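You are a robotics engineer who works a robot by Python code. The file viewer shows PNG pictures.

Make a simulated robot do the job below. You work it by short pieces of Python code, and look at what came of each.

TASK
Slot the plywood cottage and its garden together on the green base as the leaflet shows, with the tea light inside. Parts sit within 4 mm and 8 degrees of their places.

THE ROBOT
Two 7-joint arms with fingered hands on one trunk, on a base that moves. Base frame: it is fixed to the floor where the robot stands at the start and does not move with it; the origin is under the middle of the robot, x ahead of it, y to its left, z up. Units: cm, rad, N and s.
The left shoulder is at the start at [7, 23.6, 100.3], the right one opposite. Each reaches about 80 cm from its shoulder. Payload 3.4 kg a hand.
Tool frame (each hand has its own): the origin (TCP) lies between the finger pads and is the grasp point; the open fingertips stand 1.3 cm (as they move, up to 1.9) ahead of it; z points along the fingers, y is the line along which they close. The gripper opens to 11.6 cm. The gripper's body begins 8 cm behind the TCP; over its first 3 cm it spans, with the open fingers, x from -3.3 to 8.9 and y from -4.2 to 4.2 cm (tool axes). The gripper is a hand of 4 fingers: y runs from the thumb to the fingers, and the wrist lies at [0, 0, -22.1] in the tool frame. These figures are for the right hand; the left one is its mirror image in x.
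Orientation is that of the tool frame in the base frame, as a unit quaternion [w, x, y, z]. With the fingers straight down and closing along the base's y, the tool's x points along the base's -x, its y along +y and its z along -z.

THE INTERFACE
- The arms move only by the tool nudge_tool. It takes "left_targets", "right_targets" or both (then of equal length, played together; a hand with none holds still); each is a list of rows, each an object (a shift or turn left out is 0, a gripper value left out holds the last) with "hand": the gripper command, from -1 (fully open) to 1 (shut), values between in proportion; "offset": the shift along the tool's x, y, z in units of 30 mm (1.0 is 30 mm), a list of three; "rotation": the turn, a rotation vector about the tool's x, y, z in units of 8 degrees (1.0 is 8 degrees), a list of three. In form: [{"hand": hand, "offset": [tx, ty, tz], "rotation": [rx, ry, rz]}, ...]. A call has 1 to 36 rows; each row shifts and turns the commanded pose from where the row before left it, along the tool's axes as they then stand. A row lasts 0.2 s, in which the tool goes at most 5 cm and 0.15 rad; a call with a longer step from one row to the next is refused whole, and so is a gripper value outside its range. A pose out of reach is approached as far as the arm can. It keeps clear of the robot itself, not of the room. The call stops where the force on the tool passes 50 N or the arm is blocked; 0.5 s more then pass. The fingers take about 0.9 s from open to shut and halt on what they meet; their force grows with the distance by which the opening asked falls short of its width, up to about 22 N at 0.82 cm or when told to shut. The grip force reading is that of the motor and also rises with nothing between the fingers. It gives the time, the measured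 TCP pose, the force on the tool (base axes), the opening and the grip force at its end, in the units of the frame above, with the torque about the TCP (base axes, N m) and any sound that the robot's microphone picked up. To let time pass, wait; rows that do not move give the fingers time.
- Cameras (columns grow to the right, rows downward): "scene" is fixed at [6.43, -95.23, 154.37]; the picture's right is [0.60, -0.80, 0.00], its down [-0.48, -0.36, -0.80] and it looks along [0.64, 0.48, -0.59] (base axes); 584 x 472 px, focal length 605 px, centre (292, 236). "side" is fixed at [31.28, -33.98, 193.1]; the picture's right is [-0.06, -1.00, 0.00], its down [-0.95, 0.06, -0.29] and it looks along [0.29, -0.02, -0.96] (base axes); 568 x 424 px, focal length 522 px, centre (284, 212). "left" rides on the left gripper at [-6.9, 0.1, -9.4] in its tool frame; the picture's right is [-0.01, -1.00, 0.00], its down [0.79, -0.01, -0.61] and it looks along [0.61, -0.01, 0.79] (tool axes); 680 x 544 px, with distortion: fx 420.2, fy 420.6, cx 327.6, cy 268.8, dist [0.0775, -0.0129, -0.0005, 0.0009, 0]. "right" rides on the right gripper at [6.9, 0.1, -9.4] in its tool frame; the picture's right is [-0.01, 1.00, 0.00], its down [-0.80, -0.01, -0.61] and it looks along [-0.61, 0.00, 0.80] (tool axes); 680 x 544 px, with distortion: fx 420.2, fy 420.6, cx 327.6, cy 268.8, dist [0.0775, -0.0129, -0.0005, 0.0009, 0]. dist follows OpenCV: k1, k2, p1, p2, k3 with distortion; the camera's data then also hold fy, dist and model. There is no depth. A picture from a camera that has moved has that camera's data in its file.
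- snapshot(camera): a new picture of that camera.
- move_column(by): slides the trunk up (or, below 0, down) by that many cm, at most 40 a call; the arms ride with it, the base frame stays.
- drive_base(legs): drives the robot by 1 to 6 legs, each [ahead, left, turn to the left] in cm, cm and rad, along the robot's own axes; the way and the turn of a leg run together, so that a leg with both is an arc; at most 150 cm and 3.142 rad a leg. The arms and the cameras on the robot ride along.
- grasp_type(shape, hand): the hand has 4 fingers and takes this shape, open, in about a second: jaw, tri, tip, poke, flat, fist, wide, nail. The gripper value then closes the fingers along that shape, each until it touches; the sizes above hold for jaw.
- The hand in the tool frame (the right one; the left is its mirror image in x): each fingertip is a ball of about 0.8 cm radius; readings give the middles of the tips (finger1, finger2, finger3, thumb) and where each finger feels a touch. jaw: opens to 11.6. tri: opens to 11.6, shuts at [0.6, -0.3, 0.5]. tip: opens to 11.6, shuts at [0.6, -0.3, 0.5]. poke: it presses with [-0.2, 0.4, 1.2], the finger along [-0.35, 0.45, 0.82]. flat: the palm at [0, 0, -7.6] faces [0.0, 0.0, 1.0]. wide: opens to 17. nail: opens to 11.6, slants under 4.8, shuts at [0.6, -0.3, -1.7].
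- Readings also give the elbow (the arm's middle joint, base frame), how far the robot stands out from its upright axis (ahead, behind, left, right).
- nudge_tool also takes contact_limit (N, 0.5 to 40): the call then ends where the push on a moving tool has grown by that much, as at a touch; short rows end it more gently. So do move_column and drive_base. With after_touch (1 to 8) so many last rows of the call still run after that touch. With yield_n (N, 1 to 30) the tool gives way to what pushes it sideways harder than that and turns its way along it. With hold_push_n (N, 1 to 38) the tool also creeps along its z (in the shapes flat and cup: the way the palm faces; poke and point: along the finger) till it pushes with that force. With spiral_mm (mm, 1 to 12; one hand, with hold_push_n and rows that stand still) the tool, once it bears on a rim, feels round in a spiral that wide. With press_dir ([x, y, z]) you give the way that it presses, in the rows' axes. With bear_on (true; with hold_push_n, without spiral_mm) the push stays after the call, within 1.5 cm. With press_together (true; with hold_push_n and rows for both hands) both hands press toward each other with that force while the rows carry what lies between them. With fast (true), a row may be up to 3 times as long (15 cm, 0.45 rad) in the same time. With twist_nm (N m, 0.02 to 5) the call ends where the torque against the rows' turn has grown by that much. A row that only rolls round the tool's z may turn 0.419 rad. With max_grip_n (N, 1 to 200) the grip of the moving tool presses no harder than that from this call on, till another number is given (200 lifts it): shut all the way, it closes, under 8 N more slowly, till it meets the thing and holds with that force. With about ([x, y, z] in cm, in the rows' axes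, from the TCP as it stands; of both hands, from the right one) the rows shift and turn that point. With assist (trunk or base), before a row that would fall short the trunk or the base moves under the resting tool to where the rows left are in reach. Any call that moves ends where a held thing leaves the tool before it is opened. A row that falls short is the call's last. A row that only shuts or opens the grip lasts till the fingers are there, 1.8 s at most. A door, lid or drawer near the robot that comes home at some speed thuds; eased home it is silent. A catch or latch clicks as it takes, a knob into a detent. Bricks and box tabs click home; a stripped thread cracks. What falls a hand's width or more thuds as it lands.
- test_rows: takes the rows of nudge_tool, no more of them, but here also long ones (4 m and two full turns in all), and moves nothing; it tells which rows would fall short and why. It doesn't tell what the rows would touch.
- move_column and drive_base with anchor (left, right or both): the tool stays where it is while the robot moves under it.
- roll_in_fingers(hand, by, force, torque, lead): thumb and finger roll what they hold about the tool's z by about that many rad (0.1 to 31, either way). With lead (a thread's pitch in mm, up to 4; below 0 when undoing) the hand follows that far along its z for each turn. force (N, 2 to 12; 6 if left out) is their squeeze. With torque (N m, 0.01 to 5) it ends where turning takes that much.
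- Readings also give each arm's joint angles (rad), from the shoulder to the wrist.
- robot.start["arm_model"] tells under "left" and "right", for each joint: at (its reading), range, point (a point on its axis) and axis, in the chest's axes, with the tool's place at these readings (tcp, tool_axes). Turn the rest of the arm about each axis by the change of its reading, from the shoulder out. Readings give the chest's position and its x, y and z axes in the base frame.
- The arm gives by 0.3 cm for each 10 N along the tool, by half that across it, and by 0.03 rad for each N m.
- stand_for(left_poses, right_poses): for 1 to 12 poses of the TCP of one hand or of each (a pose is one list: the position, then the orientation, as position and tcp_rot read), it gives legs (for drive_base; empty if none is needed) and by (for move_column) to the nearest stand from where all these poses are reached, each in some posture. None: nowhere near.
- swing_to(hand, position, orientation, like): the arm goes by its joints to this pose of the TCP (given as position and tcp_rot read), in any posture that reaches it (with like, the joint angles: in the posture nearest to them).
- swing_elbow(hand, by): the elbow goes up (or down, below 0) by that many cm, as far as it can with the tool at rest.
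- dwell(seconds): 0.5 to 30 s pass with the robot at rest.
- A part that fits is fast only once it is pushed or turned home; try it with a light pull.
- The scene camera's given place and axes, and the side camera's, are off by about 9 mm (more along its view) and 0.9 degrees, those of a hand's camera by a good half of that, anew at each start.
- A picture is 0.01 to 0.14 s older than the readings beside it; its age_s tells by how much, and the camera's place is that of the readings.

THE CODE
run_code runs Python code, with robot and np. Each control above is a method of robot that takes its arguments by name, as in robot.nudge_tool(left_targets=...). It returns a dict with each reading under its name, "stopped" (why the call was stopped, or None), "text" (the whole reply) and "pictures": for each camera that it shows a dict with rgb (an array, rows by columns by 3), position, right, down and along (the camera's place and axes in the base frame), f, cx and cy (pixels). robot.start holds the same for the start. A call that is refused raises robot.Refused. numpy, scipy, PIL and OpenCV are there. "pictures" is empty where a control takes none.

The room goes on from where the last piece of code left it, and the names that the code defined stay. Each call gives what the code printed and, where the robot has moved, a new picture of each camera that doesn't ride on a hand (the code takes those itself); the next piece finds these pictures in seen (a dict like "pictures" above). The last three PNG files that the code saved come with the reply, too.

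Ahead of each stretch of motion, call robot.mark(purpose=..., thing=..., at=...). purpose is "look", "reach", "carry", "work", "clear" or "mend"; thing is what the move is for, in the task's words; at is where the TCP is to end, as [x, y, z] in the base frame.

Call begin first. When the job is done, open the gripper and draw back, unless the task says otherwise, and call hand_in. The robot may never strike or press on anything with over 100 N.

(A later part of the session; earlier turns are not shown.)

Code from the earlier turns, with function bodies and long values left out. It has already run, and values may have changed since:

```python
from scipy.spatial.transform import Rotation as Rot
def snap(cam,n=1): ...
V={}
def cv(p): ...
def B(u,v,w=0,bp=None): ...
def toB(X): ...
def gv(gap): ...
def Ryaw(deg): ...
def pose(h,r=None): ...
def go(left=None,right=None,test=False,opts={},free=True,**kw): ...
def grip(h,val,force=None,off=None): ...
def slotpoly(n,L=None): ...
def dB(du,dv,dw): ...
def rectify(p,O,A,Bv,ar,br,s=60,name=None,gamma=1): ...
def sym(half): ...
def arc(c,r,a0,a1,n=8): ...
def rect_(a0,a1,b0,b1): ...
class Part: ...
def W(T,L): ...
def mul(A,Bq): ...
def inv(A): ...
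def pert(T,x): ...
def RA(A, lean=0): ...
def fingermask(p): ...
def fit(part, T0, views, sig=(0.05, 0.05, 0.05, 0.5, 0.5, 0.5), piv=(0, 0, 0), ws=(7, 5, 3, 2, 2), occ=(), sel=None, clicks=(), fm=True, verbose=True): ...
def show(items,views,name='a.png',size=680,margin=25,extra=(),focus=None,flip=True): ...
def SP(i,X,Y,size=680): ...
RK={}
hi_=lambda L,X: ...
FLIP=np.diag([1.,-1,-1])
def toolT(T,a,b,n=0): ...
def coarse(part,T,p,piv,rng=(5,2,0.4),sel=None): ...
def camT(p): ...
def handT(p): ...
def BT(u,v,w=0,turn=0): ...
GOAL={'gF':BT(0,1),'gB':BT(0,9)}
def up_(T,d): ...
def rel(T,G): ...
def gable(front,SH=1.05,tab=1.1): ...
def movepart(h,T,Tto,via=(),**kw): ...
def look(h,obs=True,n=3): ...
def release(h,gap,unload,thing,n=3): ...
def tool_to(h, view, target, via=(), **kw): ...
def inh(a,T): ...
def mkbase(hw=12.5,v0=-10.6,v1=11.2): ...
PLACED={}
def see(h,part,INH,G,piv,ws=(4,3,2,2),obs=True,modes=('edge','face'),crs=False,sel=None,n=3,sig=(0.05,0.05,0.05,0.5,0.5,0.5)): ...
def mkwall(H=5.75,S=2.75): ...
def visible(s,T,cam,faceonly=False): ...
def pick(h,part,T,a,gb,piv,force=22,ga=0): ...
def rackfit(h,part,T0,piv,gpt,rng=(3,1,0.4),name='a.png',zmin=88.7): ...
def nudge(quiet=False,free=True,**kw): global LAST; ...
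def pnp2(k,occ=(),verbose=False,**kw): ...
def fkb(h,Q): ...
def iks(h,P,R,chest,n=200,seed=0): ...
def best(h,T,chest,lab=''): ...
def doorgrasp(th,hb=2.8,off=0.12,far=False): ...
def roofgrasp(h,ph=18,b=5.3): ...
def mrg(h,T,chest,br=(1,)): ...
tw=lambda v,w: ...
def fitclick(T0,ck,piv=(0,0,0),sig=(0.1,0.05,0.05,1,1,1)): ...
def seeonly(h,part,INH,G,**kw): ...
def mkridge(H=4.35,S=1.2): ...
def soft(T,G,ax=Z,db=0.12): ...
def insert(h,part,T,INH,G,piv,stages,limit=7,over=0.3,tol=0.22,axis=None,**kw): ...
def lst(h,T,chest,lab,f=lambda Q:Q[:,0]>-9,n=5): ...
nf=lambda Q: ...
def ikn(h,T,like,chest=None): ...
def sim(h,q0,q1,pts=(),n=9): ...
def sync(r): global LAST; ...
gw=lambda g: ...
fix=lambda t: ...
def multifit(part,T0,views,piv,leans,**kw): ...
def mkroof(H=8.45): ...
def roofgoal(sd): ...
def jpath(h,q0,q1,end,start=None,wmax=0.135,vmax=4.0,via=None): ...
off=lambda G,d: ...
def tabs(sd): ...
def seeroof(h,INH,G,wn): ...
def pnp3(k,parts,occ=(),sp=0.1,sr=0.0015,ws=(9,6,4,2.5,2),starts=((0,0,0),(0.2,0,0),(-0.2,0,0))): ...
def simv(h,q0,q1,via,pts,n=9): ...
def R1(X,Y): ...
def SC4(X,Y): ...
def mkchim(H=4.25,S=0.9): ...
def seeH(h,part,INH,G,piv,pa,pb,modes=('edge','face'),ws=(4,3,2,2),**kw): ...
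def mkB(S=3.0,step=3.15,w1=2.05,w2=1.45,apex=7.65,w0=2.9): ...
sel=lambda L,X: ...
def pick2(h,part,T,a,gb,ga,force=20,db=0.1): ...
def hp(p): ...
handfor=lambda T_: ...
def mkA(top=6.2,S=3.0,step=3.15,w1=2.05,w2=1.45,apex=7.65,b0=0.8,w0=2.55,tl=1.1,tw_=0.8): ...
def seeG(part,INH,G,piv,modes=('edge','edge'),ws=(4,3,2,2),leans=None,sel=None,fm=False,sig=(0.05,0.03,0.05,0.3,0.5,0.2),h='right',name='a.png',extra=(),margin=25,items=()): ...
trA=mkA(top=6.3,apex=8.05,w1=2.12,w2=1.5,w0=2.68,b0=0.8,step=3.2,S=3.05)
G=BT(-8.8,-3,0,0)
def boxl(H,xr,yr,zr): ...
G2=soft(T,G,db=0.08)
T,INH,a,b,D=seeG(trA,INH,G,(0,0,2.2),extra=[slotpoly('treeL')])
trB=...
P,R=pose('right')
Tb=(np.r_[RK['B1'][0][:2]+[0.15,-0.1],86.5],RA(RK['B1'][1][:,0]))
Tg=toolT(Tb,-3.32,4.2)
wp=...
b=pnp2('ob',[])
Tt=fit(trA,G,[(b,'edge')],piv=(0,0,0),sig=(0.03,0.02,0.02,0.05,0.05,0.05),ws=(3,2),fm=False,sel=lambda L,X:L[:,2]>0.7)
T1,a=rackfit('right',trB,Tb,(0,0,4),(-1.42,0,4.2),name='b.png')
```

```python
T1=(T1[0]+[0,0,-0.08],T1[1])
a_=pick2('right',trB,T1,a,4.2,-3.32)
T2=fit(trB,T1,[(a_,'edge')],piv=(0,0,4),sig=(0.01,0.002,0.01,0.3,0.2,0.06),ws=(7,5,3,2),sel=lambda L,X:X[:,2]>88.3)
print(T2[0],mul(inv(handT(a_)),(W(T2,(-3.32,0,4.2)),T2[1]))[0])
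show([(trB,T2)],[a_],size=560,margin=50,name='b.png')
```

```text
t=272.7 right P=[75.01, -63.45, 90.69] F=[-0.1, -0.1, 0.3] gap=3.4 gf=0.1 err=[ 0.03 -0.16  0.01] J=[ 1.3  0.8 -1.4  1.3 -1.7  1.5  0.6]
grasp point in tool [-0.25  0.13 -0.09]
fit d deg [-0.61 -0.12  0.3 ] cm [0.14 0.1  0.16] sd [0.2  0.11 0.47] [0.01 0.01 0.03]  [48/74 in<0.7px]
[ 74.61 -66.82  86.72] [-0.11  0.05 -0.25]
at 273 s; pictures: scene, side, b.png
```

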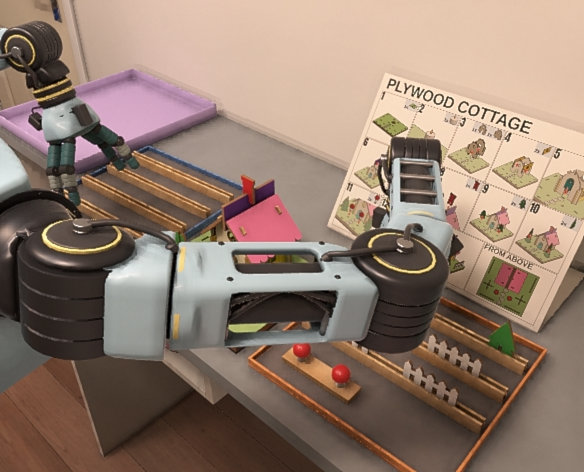

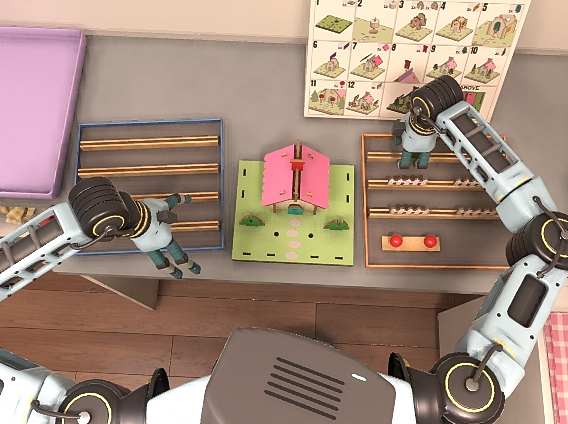

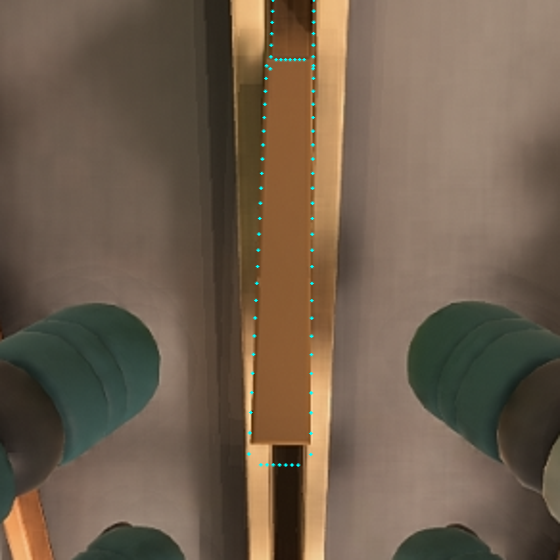

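```python
Tq=fitclick(T2,[(a_,(2.12,0,3.2),SP(0,289,61,560)),(a_,(0,0,7.8),SP(0,281,443,560))],piv=(0,0,4),sig=(0.01,0.001,0.001,0.5,0.2,0.5))
print(Tq[0],mul(inv(handT(a_)),(W(Tq,(-3.32,0,4.2)),Tq[1]))[0])
for zz in (86.45,86.55):
  for ap in (7.6,7.8,8.0):
    T3=(np.r_[T2[0][:2],zz],T2[1])
    Tq=fitclick(T3,[(a_,(2.12,0,3.2),SP(0,289,61,560)),(a_,(0,0,ap),SP(0,281,443,560))],piv=(0,0,4),sig=(0.01,0.001,0.001,0.5,0.2,0.001)); print(zz,ap,mul(inv(handT(a_)),(W(Tq,(-3.32,0,4.2)),Tq[1]))[0])
```

```text
click res px [ 0.1 -0.  -0.1  0. ]
[ 74.63 -66.74  86.27] [-0.19  0.05  0.2 ]
click res px [ 0.1  1.  -0.  -1. ]
86.45 7.6 [-0.18  0.05  0.03]
click res px [ 0.1 -2.2 -0.1  2.3]
86.45 7.8 [-0.12  0.05  0.02]
click res px [ 0.1 -5.5 -0.1  5.7]
86.45 8.0 [-0.07  0.05  0.02]
click res px [ 0.1 -0.2 -0.1  0.2]
86.55 7.6 [-0.15  0.05 -0.07]
click res px [ 0.1 -3.4 -0.1  3.6]
86.55 7.8 [-0.09  0.05 -0.08]
click res px [ 0.1 -6.8 -0.1  7. ]
86.55 8.0 [-0.03  0.05 -0.09]
at 273 s; pictures: none, as the robot has not moved
```

```python
trB=Part([sym([(0,3.05),(0.26,3.05),(0.26,0.25),(0.42,0),(1.2,0),(1.2,0.8),(2.68,0.8),(1.5,3.2),(2.12,3.2),(0,7.65)])],t=0.5)
r=grip('right',1.0,20,off=(-0.1/3,0,0)); assert r['right_gripper_force']>10
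V['g']=snap('right',3); a=cv('g'); T=(np.array([T2[0][0]+0.02,-66.76,86.5]),T2[1])
INH=inh(a,T); show([(trB,T)],[a],size=560,margin=50,name='b.png')
INH=(INH[0]*[1,0,1],FLIP.copy())
G=BT(8.8,-3,0,90); GOAL['tBR']=G
P,R=pose('right'); wp=[(P+[0,0,3],R),(P+[-1.5,0.8,8.0],R),handfor(BT(14,-1,8.6,70)),handfor(up_(G,7.5))]
go(right=wp,test=True)
```

```text
t=275.0 right P=[74.94, -63.38, 90.64] F=[-1.2, 0.2, 0.0] gap=0.19 gf=19.9 err=[-0.05 -0.12 -0.02] J=[ 1.3  0.8 -1.4  1.3 -1.7  1.5  0.6]
  tips [[1.86, 0.64, 0.38], [-1.82, 0.61, 0.39], [-1.91, -0.39, 0.41], [1.88, -0.84, 0.3]]
in hand [3.29 0.03 4.16] [-0.67  0.21  0.  ]
16 every row is in reach
right fingertips at the last pose, as now bent (base frame): [[58.1, -47.5, 99.1], [54.3, -47.0, 99.1], [54.4, -46.0, 99.1], [58.2, -46.1, 99.2]]
at 275 s; pictures: scene, side, b.png
```

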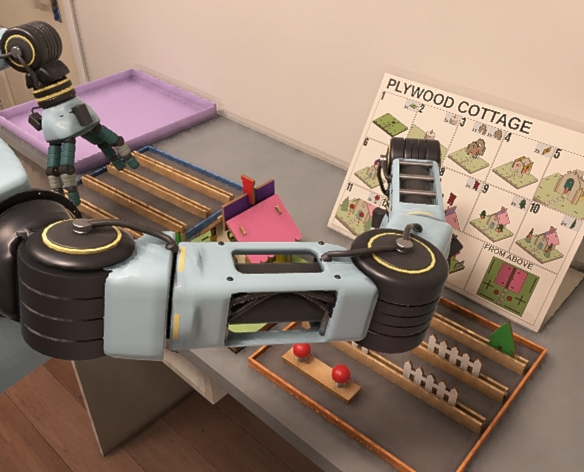

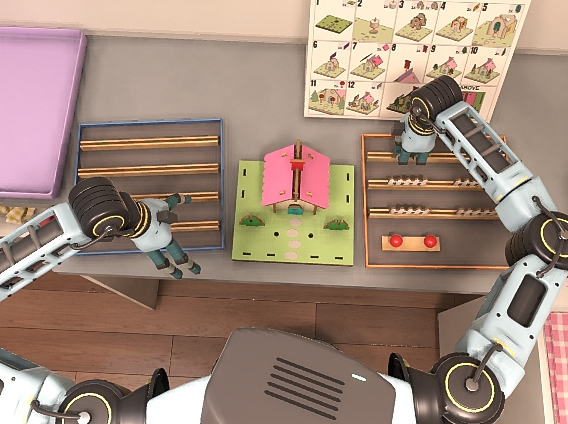

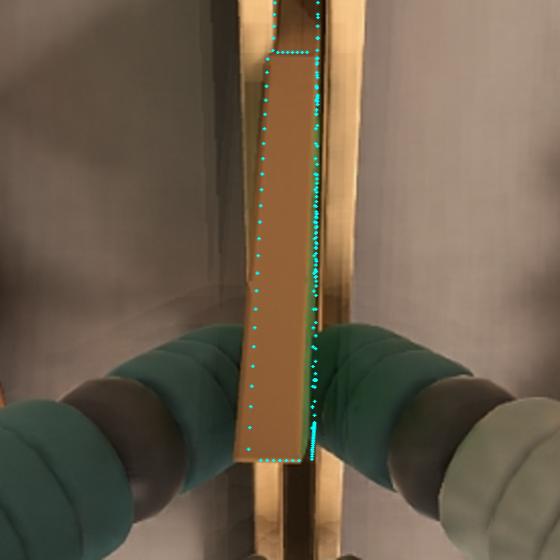

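```python
robot.mark(purpose="carry",thing="first crossing tree (slot from below)",at=list(handfor(G)[0]))
r=go(right=wp)
T,INH,a,b,D=seeG(trB,INH,G,(-1.4,0,3.7),leans=[-3,-1.5,0,1.5,3],ws=(7,5,3,2,2),items=[PLACED['tAR']],margin=45)
```

```text
t=278.9 right P=[56.21, -46.63, 99.51] F=[-0.7, -0.5, 0.0] gap=0.15 gf=20.4 err=[-0.08  0.09  0.03] J=[ 1.4  0.8 -1.4  2.2 -1.6  1.7 -0.1]
multifit inliers 268 from lean -3
part vs goal: a,n,b [-0.13 -0.    7.7 ] deg (lean,roll,yaw) [-0.11  1.01  1.39]
in hand [3.26 0.   3.99] [-0.02 -0.7  -1.63]
at 279 s; pictures: scene, side, a.png
```

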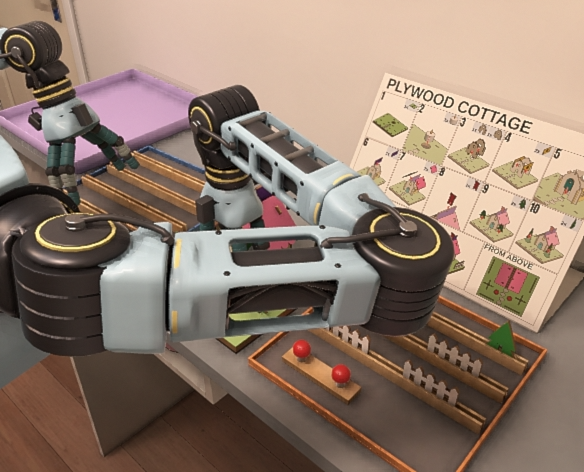

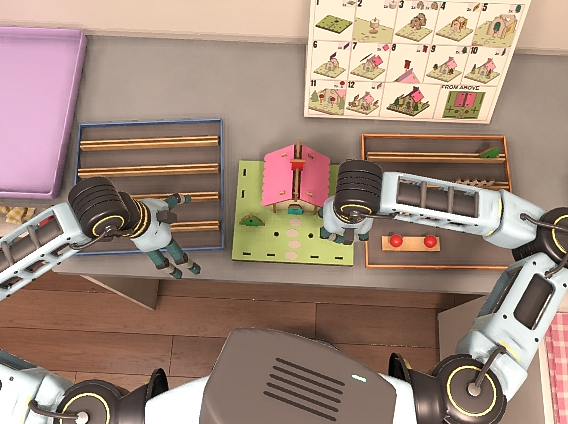

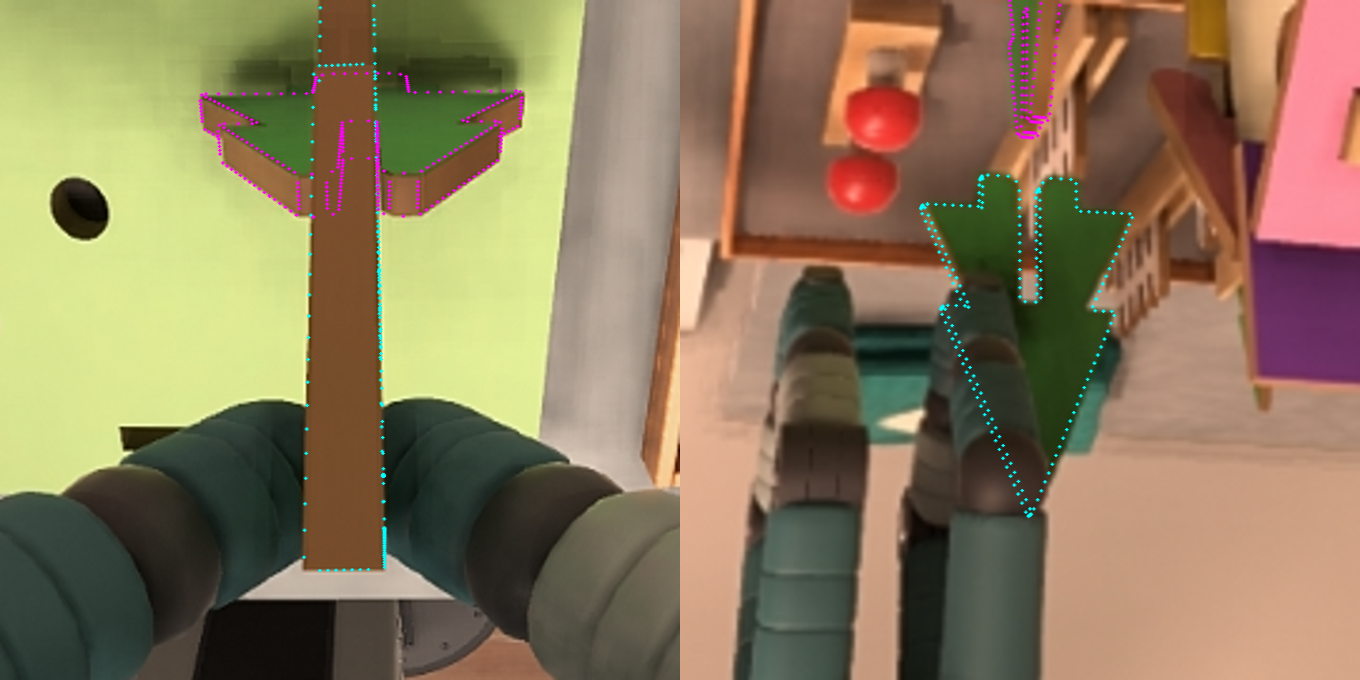

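```python
def refitA(n,a,b,occ):
    Tt=fit(trA,PLACED[n][1],[(a,'edge'),(b,'edge')],piv=(0,0,0),sig=(0.03,0.02,0.02,0.05,0.04,0.04),ws=(3,2),fm=False,sel=lambda L,X:L[:,2]>0.7,occ=occ); rel(Tt,GOAL[n]); return Tt
Ta=refitA('tAR',a,b,[(trB,T),PLACED['tAL']])
def crossgoal(Ta,n):
    G0=GOAL[n]; c=W(Ta,(0,0,3.1)); return (np.r_[np.ravel(c)[:2],G0[0][2]],G0[1]@Rot.from_euler('z',90,degrees=True).as_matrix())
G=crossgoal(Ta,'tAR'); print(toB(G[0])); rel(T,G)
G2=soft(T,G,db=0.06)
r=movepart('right',T,up_(G2,3.75),via=[up_(G2,6.8)],v=2.5,acc=1,blend=0.1,opts=dict(contact_limit=3))
T,INH,a,b,D=seeG(trB,INH,G,(-1.4,0,3.7),items=[PLACED['tAR']],margin=45)
Ta=refitA('tAR',a,b,[(trB,T),PLACED['tAL']])
```

```text
fit d deg [ 0.01 -0.22  0.19] cm [ 0.03 -0.03 -0.02] sd [0.09 0.11 0.11] [0.01 0.01 0.02]  [184/214 in<0.7px] [140/192 in<0.7px]
part vs goal: a,n,b [ 0.03 -0.03 -0.02] deg (lean,roll,yaw) [ 0.01 -0.22  0.19]
[ 8.82 -3.03  0.  ]
part vs goal: a,n,b [-0.1   0.02  7.7 ] deg (lean,roll,yaw) [-0.11  1.01  1.39]
t=281.2 right P=[56.24, -46.51, 95.43] F=[0.6, 0.0, -0.1] gap=0.15 gf=19.6 err=[-0.    0.11 -0.14] J=[ 1.3  0.8 -1.4  2.2 -1.7  1.6 -0.1]
fit d deg [ 0.06 -1.05  0.31] cm [-0.01 -0.01 -0.08] sd [0.04 0.15 0.08] [0.01 0.   0.02]  [132/162 in<0.7px] [82/194 in<0.7px]
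part vs goal: a,n,b [0.01 0.01 3.68] deg (lean,roll,yaw) [-0.1  -1.18  0.55]
in hand [3.31 0.   4.04] [ 0.06  0.35 -1.94]
fit d deg [0.76 0.1  0.17] cm [ 0.   -0.01 -0.01] sd [0.09 0.1  0.1 ] [0.01 0.01 0.02]  [153/213 in<0.7px] [112/153 in<0.7px]
part vs goal: a,n,b [ 0.   -0.01 -0.01] deg (lean,roll,yaw) [0.76 0.1  0.17]
at 281 s; pictures: scene, side, a.png
```

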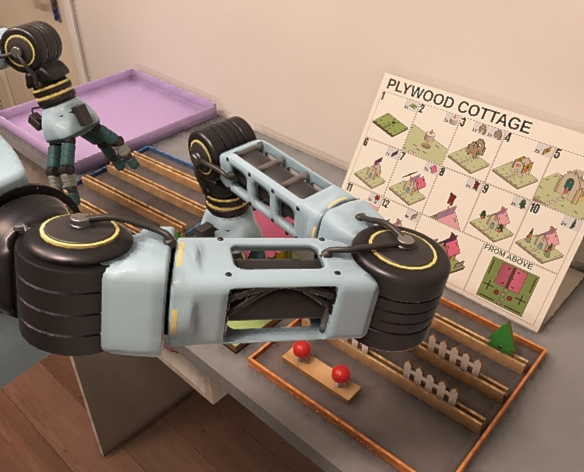

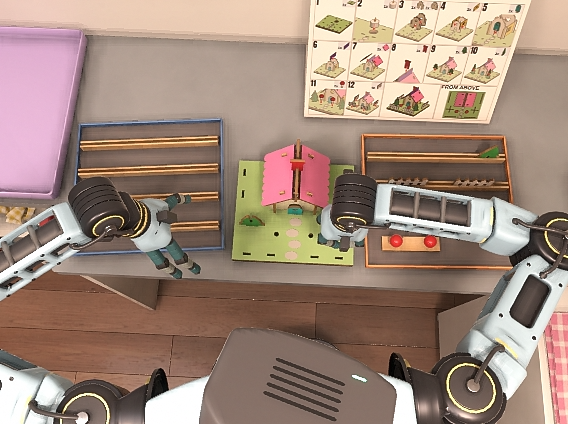

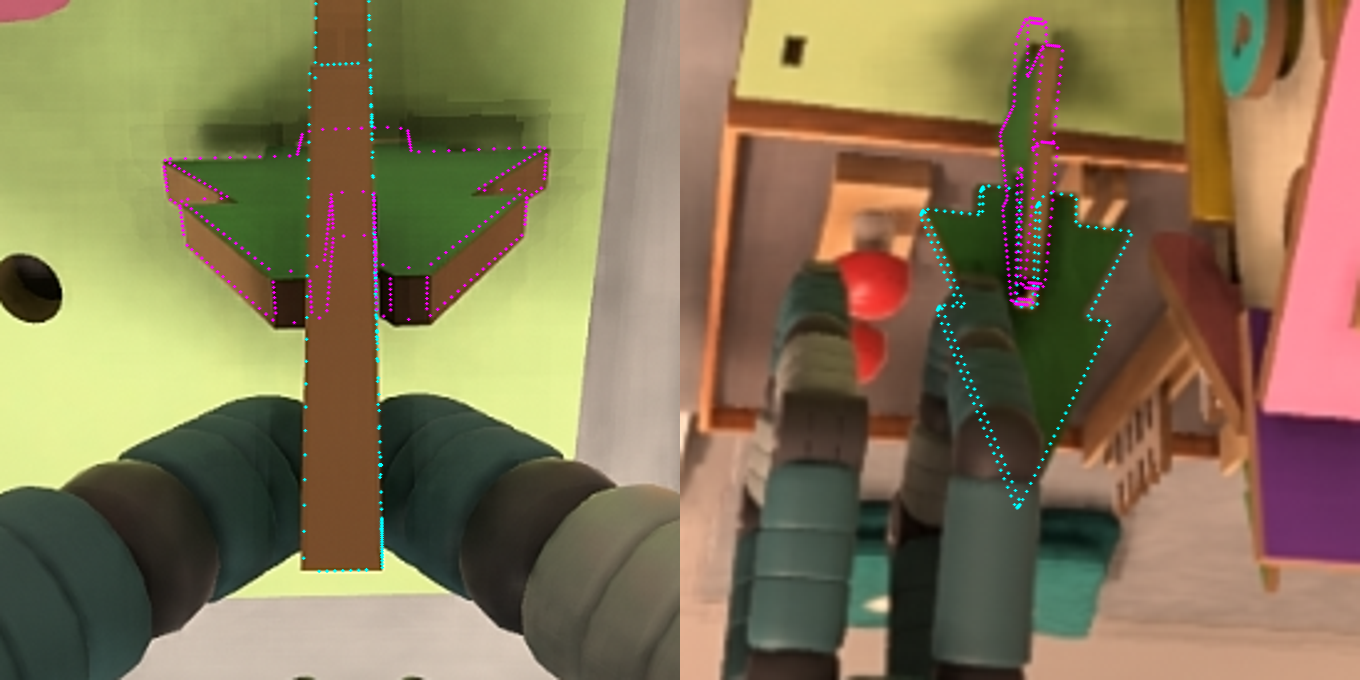

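```python
Tm=pert((W(T,(0,0,1.5)),T[1]),np.r_[0,np.radians(0.5),0,0,0,0]); Tm=(Tm[0]-Tm[1]@np.array([0,0,1.5]),Tm[1])
G2=soft(Tm,G,db=0.06)
r=movepart('right',Tm,up_(G2,-0.3),via=[up_(G2,3.3)],v=2.0,acc=1,blend=0.1,opts=dict(contact_limit=5))
T,INH,a,b,D=seeG(trB,INH,G,(-1.4,0,3.7),items=[PLACED['tAR']],margin=45)
```

```text
t=283.6 right P=[56.39, -46.47, 91.68] F=[-0.7, -0.6, 4.3] gap=0.17 gf=20.2 err=[0.1  0.1  0.13] J=[ 1.3  0.8 -1.5  2.2 -1.8  1.6 -0.1]
fit d deg [-0.62  0.51 -3.04] cm [-0.    0.17  0.2 ] sd [0.05 0.17 0.1 ] [0.01 0.   0.03]  [115/140 in<0.7px] [66/163 in<0.7px]
part vs goal: a,n,b [0.07 0.13 0.09] deg (lean,roll,yaw) [-0.41 -0.26 -2.98]
in hand [ 3.27 -0.05  3.85] [-0.56 -0.15  1.11]
at 284 s; pictures: scene, side, a.png
```

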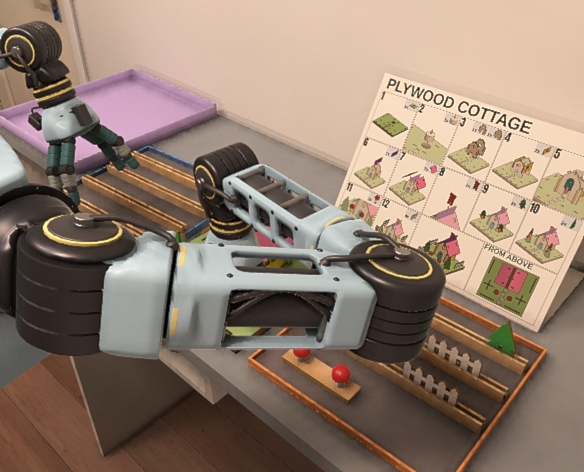

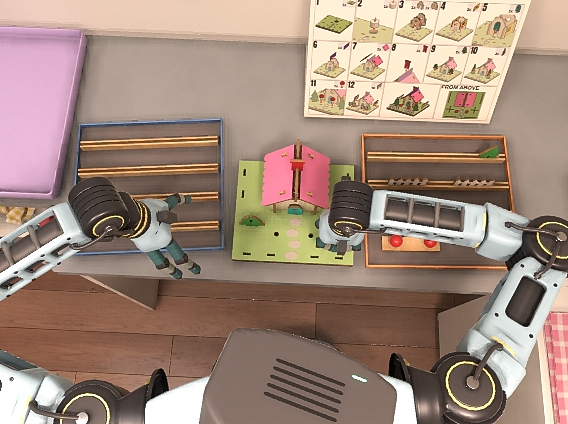

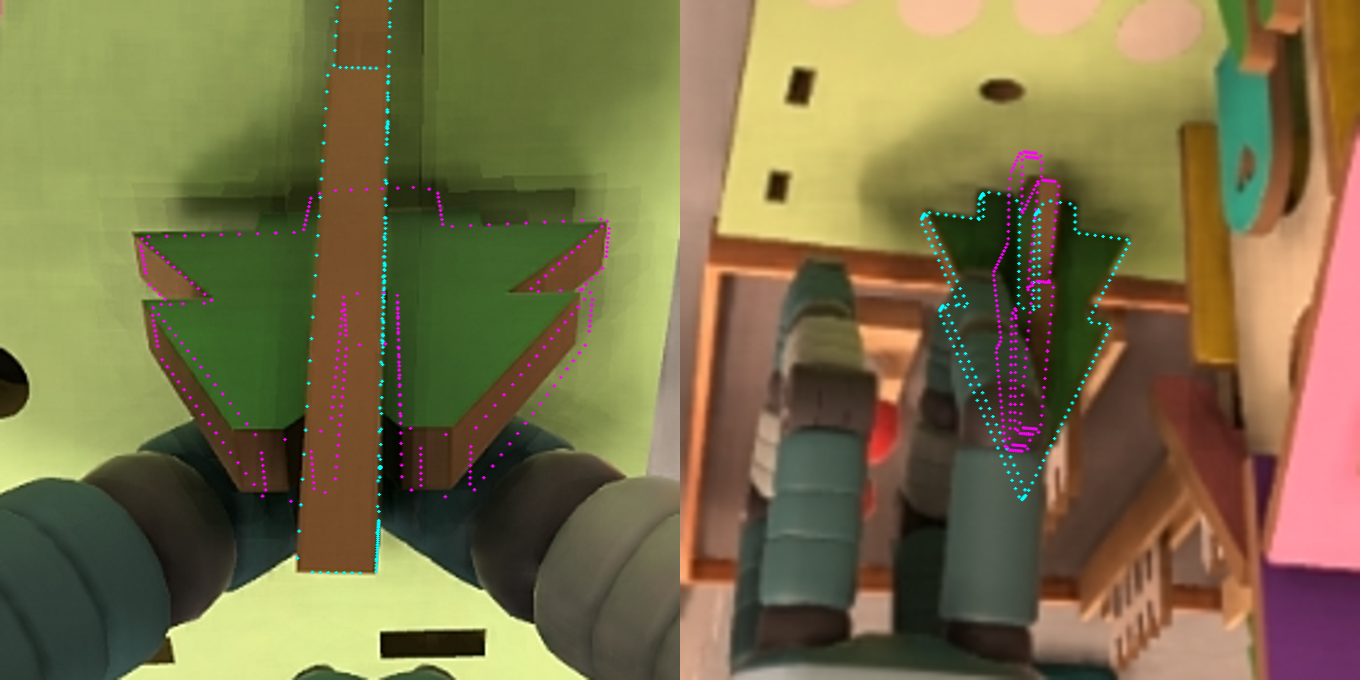

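```python
PLACED['tBR']=(trB,GOAL['tBR'])
release('right',2.4,0.1,"first crossing tree (slot from below)",n=3)
P,R=pose('right'); Tb=(np.r_[RK['B2'][0][:2]+[0.15,-0.1],86.5],RA(RK['B2'][1][:,0])); Tg=toolT(Tb,-3.35,4.2)
wp=[(P+dB(0,-0.6,6.2),R),(P+dB(6,1,7.5),Ryaw(245),gv(3.2)),(Tg[0]+[-1.5,1.0,7.0],Tg[1]),(Tg[0]+[0,0,4.8],Tg[1])]
robot.mark(purpose="reach",thing="second crossing tree (slot from below)",at=list(Tg[0]))
r=go(right=wp)
V['ob']=snap('left',4); b=pnp2('ob',[]); V['side3']=snap('side',3); d3=cv('side3')
Tt=fit(trB,GOAL['tBR'],[(b,'edge')],piv=(0,0,0),sig=(0.005,0.03,0.02,0.1,0.03,0.15),ws=(3,2),fm=False,sel=lambda L,X:L[:,2]>0.5,occ=[PLACED['tAR'],PLACED['tAL']]); rel(Tt,GOAL['tBR'])
show([(trB,GOAL['tBR']),PLACED['tAR']],[b,d3],size=560,margin=20,name='a.png')
T1,a=rackfit('right',trB,Tb,(0,0,4),(-1.42,0,4.2),name='b.png')
```

```text
t=289.1 right P=[73.83, -78.12, 95.65] F=[0.2, 0.1, -0.5] gap=3.21 gf=0.0 err=[-0.07 -0.04  0.16] J=[ 1.4  1.  -1.3  1.2 -1.7  1.6  0.2]
fit d deg [ 0.03  0.55 -1.3 ] cm [ 0.03  0.   -0.05] sd [0.28 0.33 0.98] [0.03 0.03 0.03]  [102/153 in<0.7px]
part vs goal: a,n,b [ 0.03  0.   -0.05] deg (lean,roll,yaw) [ 0.03  0.55 -1.3 ]
coarse [-0.2   0.   -0.05]
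fit d deg [-0.31 -0.11  0.51] cm [-0.07 -0.04  0.05] sd [0.13 0.11 0.15] [0.02 0.   0.06]  [82/137 in<0.7px]
grasp in tool [ 1.75 -0.03  4.97] [-0.49  0.1  -0.65]
at 289 s; pictures: scene, side, a.png, b.png
```

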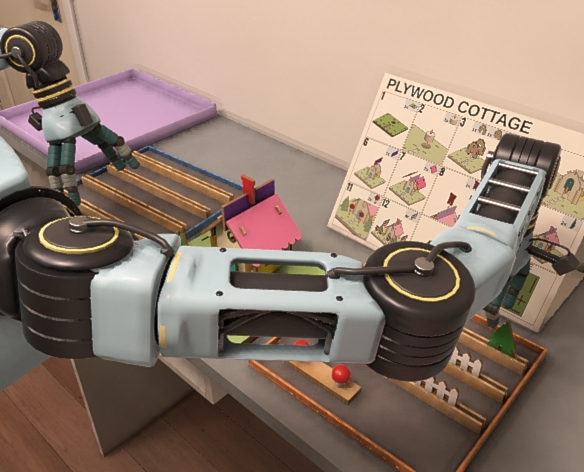

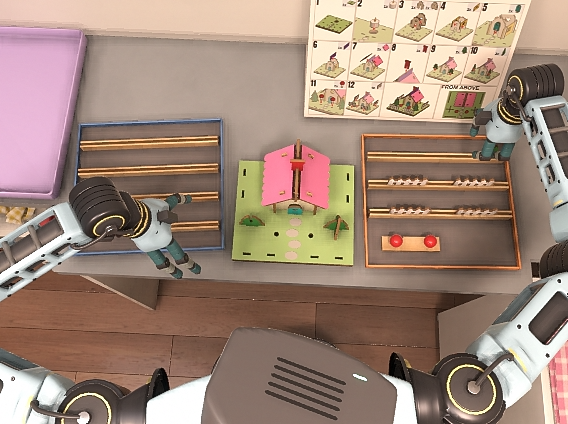

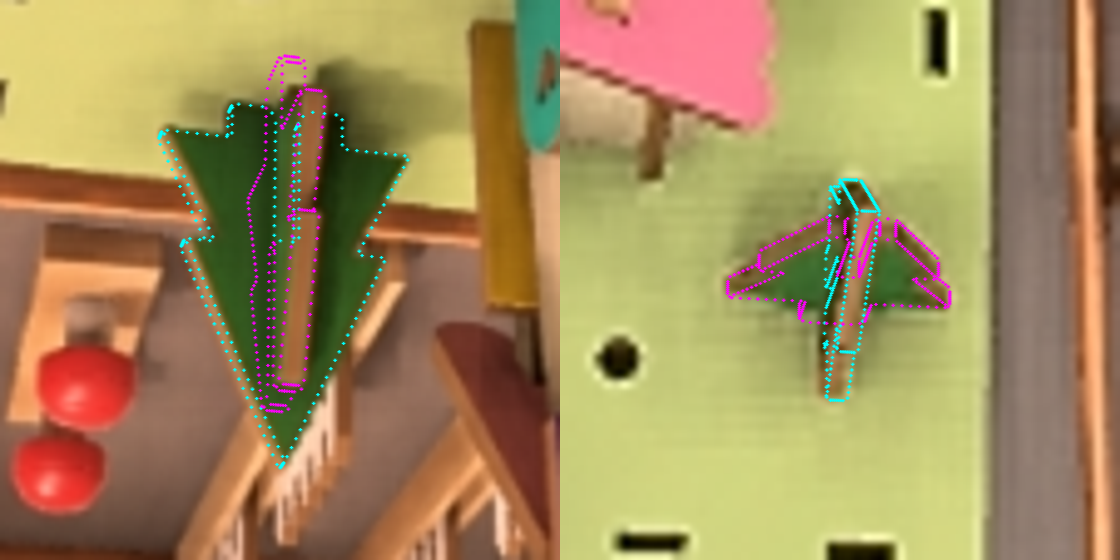

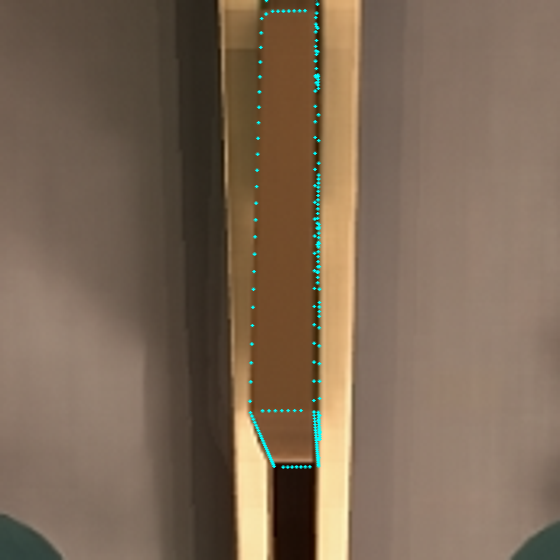

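```python
a_=pick2('right',trB,T1,a,4.2,-3.35)
T2=fit(trB,T1,[(a_,'edge')],piv=(0,0,4),sig=(0.01,0.002,0.01,0.3,0.2,0.02),ws=(7,5,3,2),sel=lambda L,X:X[:,2]>88.3)
print(T2[0],mul(inv(handT(a_)),(W(T2,(-3.32,0,4.2)),T2[1]))[0])
show([(trB,T2)],[a_],size=560,margin=50,name='b.png')
```

```text
t=291.6 right P=[73.91, -77.91, 90.68] F=[0.2, 0.8, -1.0] gap=3.21 gf=0.1 err=[0.01 0.01 0.03] J=[ 1.3  1.  -1.4  1.1 -1.7  1.5  0.2]
grasp point in tool [ 0.06  0.02 -0.2 ]
fit d deg [ 0.08  0.19 -0.04] cm [ 0.07 -0.03 -0.03] sd [0.21 0.09 0.45] [0.   0.01 0.01]  [57/68 in<0.7px]
[ 73.48 -81.39  86.52] [ 0.16  0.05 -0.18]
at 292 s; pictures: scene, side, b.png
```

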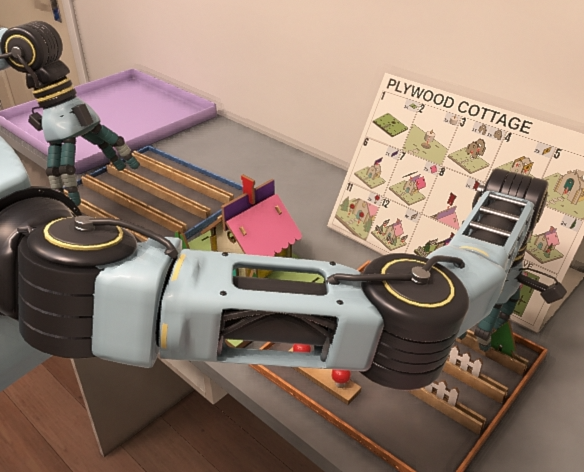

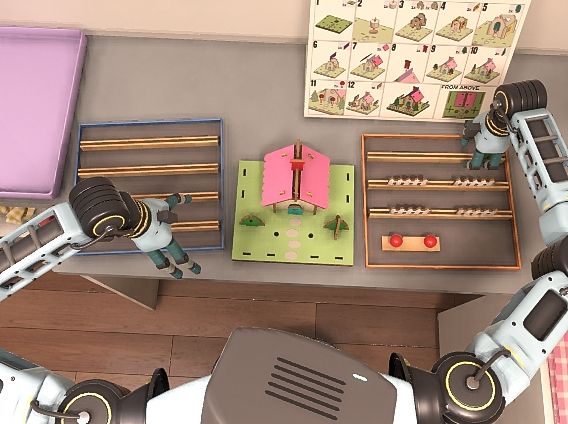

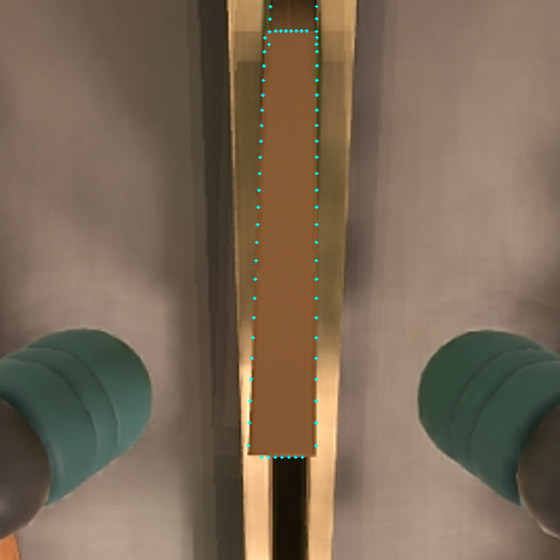

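```python
r=grip('right',1.0,20,off=(0.15/3,0,-0.05/3)); assert r['right_gripper_force']>10
V['g']=snap('right',3); a=cv('g'); INH=inh(a,T2); show([(trB,T2)],[a],size=560,margin=50,name='b.png')
INH=(INH[0]*[1,0,1],FLIP.copy())
G=BT(-8.8,-3,0,90); GOAL['tBL']=G
P,R=pose('right'); wp=[(P+[0,0,3],R),(P+[-2.5,1.5,8.5],R),handfor(BT(14,-4,9.6,50)),handfor(BT(-3,-5,9.2,90)),handfor(up_(G,7.6))]
go(right=wp,test=True)
robot.mark(purpose="carry",thing="second crossing tree (slot from below)",at=list(handfor(G)[0]))
r=go(right=wp)
T,INH,a,b,D=seeG(trB,INH,G,(-1.4,0,3.7),leans=[-3,-1.5,0,1.5,3],ws=(7,5,3,2,2),items=[PLACED['tAL']],margin=45)
Ta=refitA('tAL',a,b,[(trB,T)])
```

```text
t=294.1 right P=[73.9, -78.11, 90.59] F=[1.5, -0.2, -0.4] gap=0.02 gf=19.7 err=[ 0.05 -0.02 -0.04] J=[ 1.3  1.  -1.4  1.1 -1.7  1.5  0.2]
  tips [[1.84, 1.01, 0.38], [-1.9, 0.52, 0.45], [-1.9, -0.5, 0.28], [1.97, -0.46, 0.43]]
in hand [3.31 0.2  4.11] [-0.54 -0.26  0.1 ]
19 every row is in reach
right fingertips at the last pose, as now bent (base frame): [[59.9, -30.4, 99.2], [56.2, -29.5, 99.2], [56.3, -28.5, 99.3], [60.1, -28.9, 99.2]]
t=299.2 right P=[58.25, -29.09, 99.62] F=[-1.2, 0.3, -0.3] gap=0.02 gf=20.3 err=[0.02 0.16 0.  ] J=[ 1.5  0.2 -1.4  1.7 -1.6  1.7  0.1]
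multifit inliers 218 from lean 3
part vs goal: a,n,b [-0.19  0.03  7.73] deg (lean,roll,yaw) [ 1.96  1.11 -0.54]
in hand [3.24 0.11 4.01] [ 1.96 -0.86  0.46]
fit d deg [ 0.02 -0.22 -0.3 ] cm [ 0.03 -0.01 -0.04] sd [0.09 0.1  0.11] [0.01 0.01 0.01]  [133/176 in<0.7px] [158/194 in<0.7px]
part vs goal: a,n,b [ 0.03 -0.01 -0.04] deg (lean,roll,yaw) [ 0.02 -0.22 -0.3 ]
at 299 s; pictures: scene, side, b.png, a.png
```

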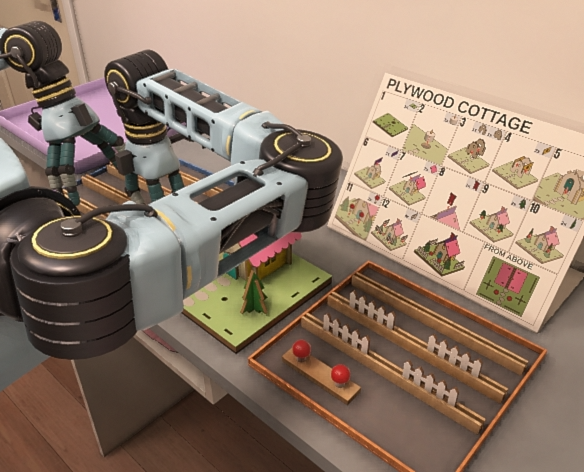

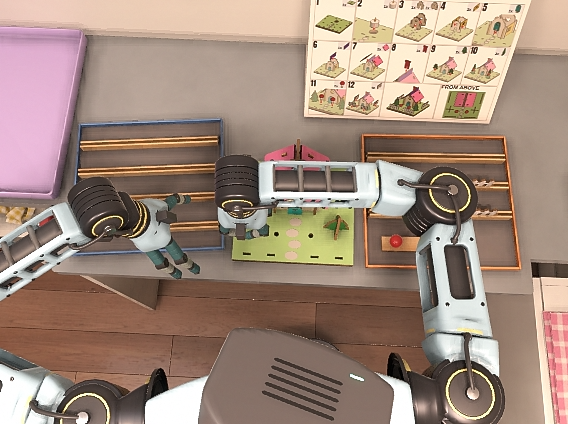

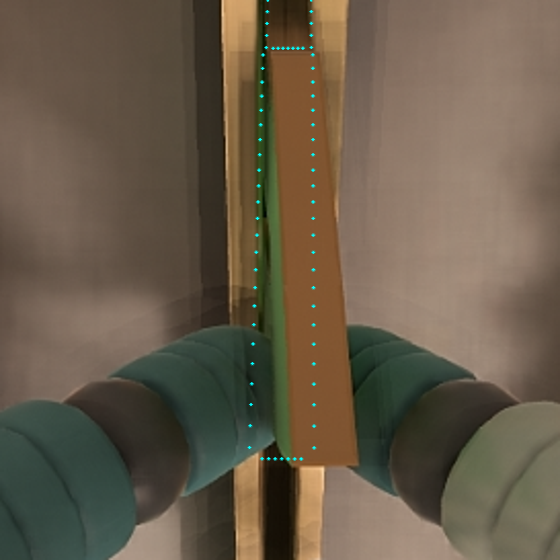

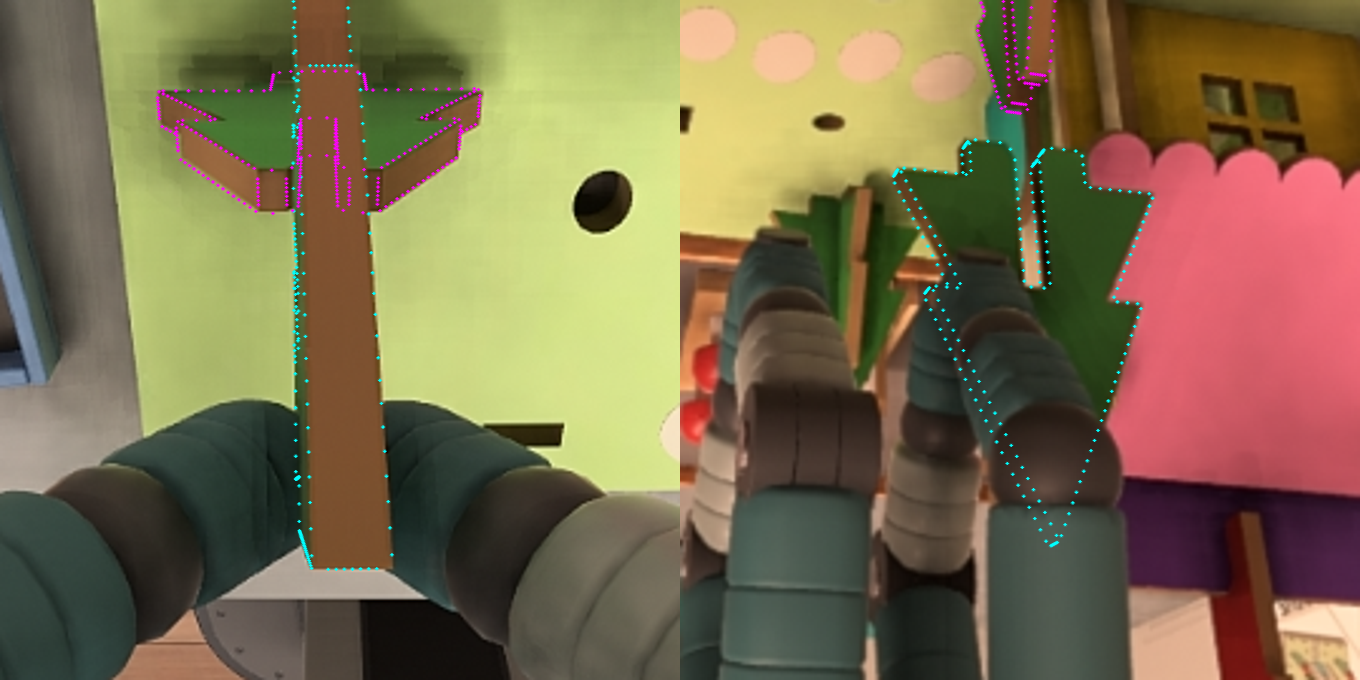

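```python
G=crossgoal(Ta,'tAL'); print(toB(G[0]))
def halfroll(T,G,piv=(0,0,1.5),k=0.5):
    ro=Rot.from_matrix(G[1].T@T[1]).as_rotvec()[1]; piv=np.array(piv,float); t=pert((W(T,piv),T[1]),np.r_[0,-ro*k,0,0,0,0]); return (t[0]-t[1]@piv,t[1])
Tm=halfroll(T,G); G2=soft(Tm,G,db=0.06)
r=movepart('right',Tm,up_(G2,3.75),via=[up_(G2,6.8)],v=2.5,acc=1,blend=0.1,opts=dict(contact_limit=3))
T,INH,a,b,D=seeG(trB,INH,G,(-1.4,0,3.7),items=[PLACED['tAL']],margin=45)
Ta=refitA('tAL',a,b,[(trB,T)])
```

```text
[-8.78 -3.01  0.  ]
t=301.4 right P=[58.35, -29.28, 95.51] F=[-0.2, -0.4, 0.0] gap=0.02 gf=20.1 err=[ 0.09 -0.11 -0.02] J=[ 1.4  0.2 -1.5  1.7 -1.7  1.6  0.1]
fit d deg [-0.37  0.36 -0.07] cm [0.01 0.02 0.06] sd [0.05 0.11 0.09] [0.   0.   0.02]  [119/157 in<0.7px] [76/195 in<0.7px]
part vs goal: a,n,b [ 0.08 -0.22  3.76] deg (lean,roll,yaw) [-0.47  0.72  0.14]
in hand [3.23 0.11 3.96] [ 1.59 -1.22  0.52]
fit d deg [-1.22 -0.33 -0.47] cm [ 0.02 -0.02 -0.  ] sd [0.09 0.07 0.11] [0.01 0.01 0.01]  [156/212 in<0.7px] [122/151 in<0.7px]
part vs goal: a,n,b [ 0.02 -0.02 -0.  ] deg (lean,roll,yaw) [-1.22 -0.33 -0.47]
at 301 s; pictures: scene, side, a.png
```

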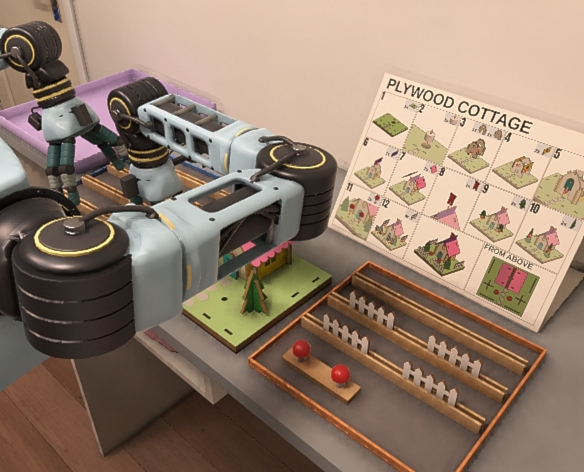

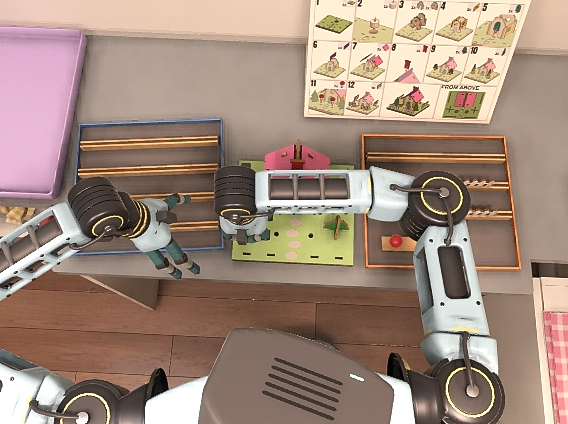

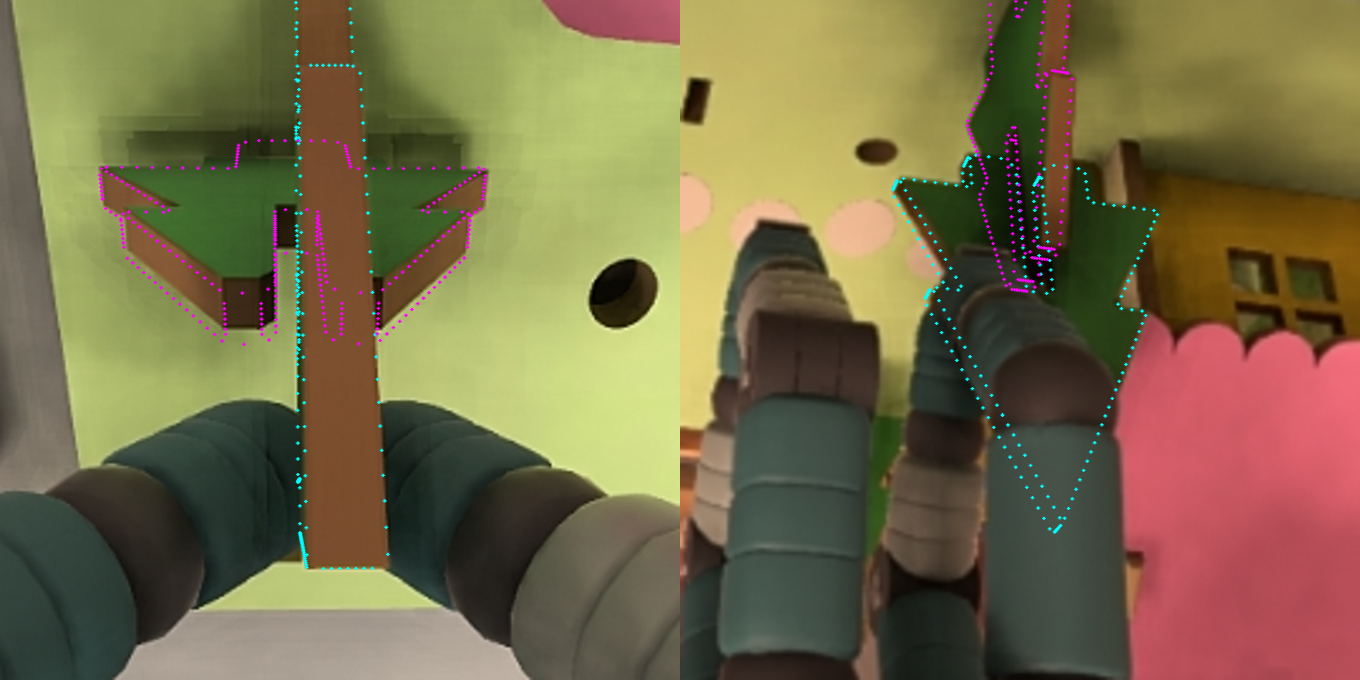

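```python
Tm=halfroll(T,G); G2=soft(Tm,G,db=0.05)
r=movepart('right',Tm,up_(G2,2.4),via=[up_(G2,3.55)],v=1.5,acc=1,blend=0.05,opts=dict(contact_limit=3))
T,INH,a,b,D=seeG(trB,INH,G,(-1.4,0,3.7),items=[PLACED['tAL']],margin=45)
Ta=refitA('tAL',a,b,[(trB,T)])
```

```text
t=302.8 right P=[58.17, -28.91, 94.28] F=[-0.1, 0.7, 0.1] gap=0.02 gf=19.7 err=[-0.09  0.05  0.15] J=[ 1.4  0.2 -1.5  1.7 -1.7  1.6  0.1]
fit d deg [-0.04 -0.57  0.03] cm [-0.01 -0.   -0.09] sd [0.05 0.1  0.11] [0.   0.01 0.02]  [107/159 in<0.7px] [82/185 in<0.7px]
part vs goal: a,n,b [-0.   -0.05  2.55] deg (lean,roll,yaw) [-0.11 -0.1   0.09]
in hand [3.25 0.11 4.04] [ 1.55 -0.65  0.5 ]
fit d deg [ 0.43 -0.32 -0.18] cm [ 0.06  0.01 -0.02] sd [0.09 0.08 0.1 ] [0.01 0.01 0.01]  [155/197 in<0.7px] [82/119 in<0.7px]
part vs goal: a,n,b [ 0.06  0.01 -0.02] deg (lean,roll,yaw) [ 0.43 -0.32 -0.18]
at 303 s; pictures: scene, side, a.png
```

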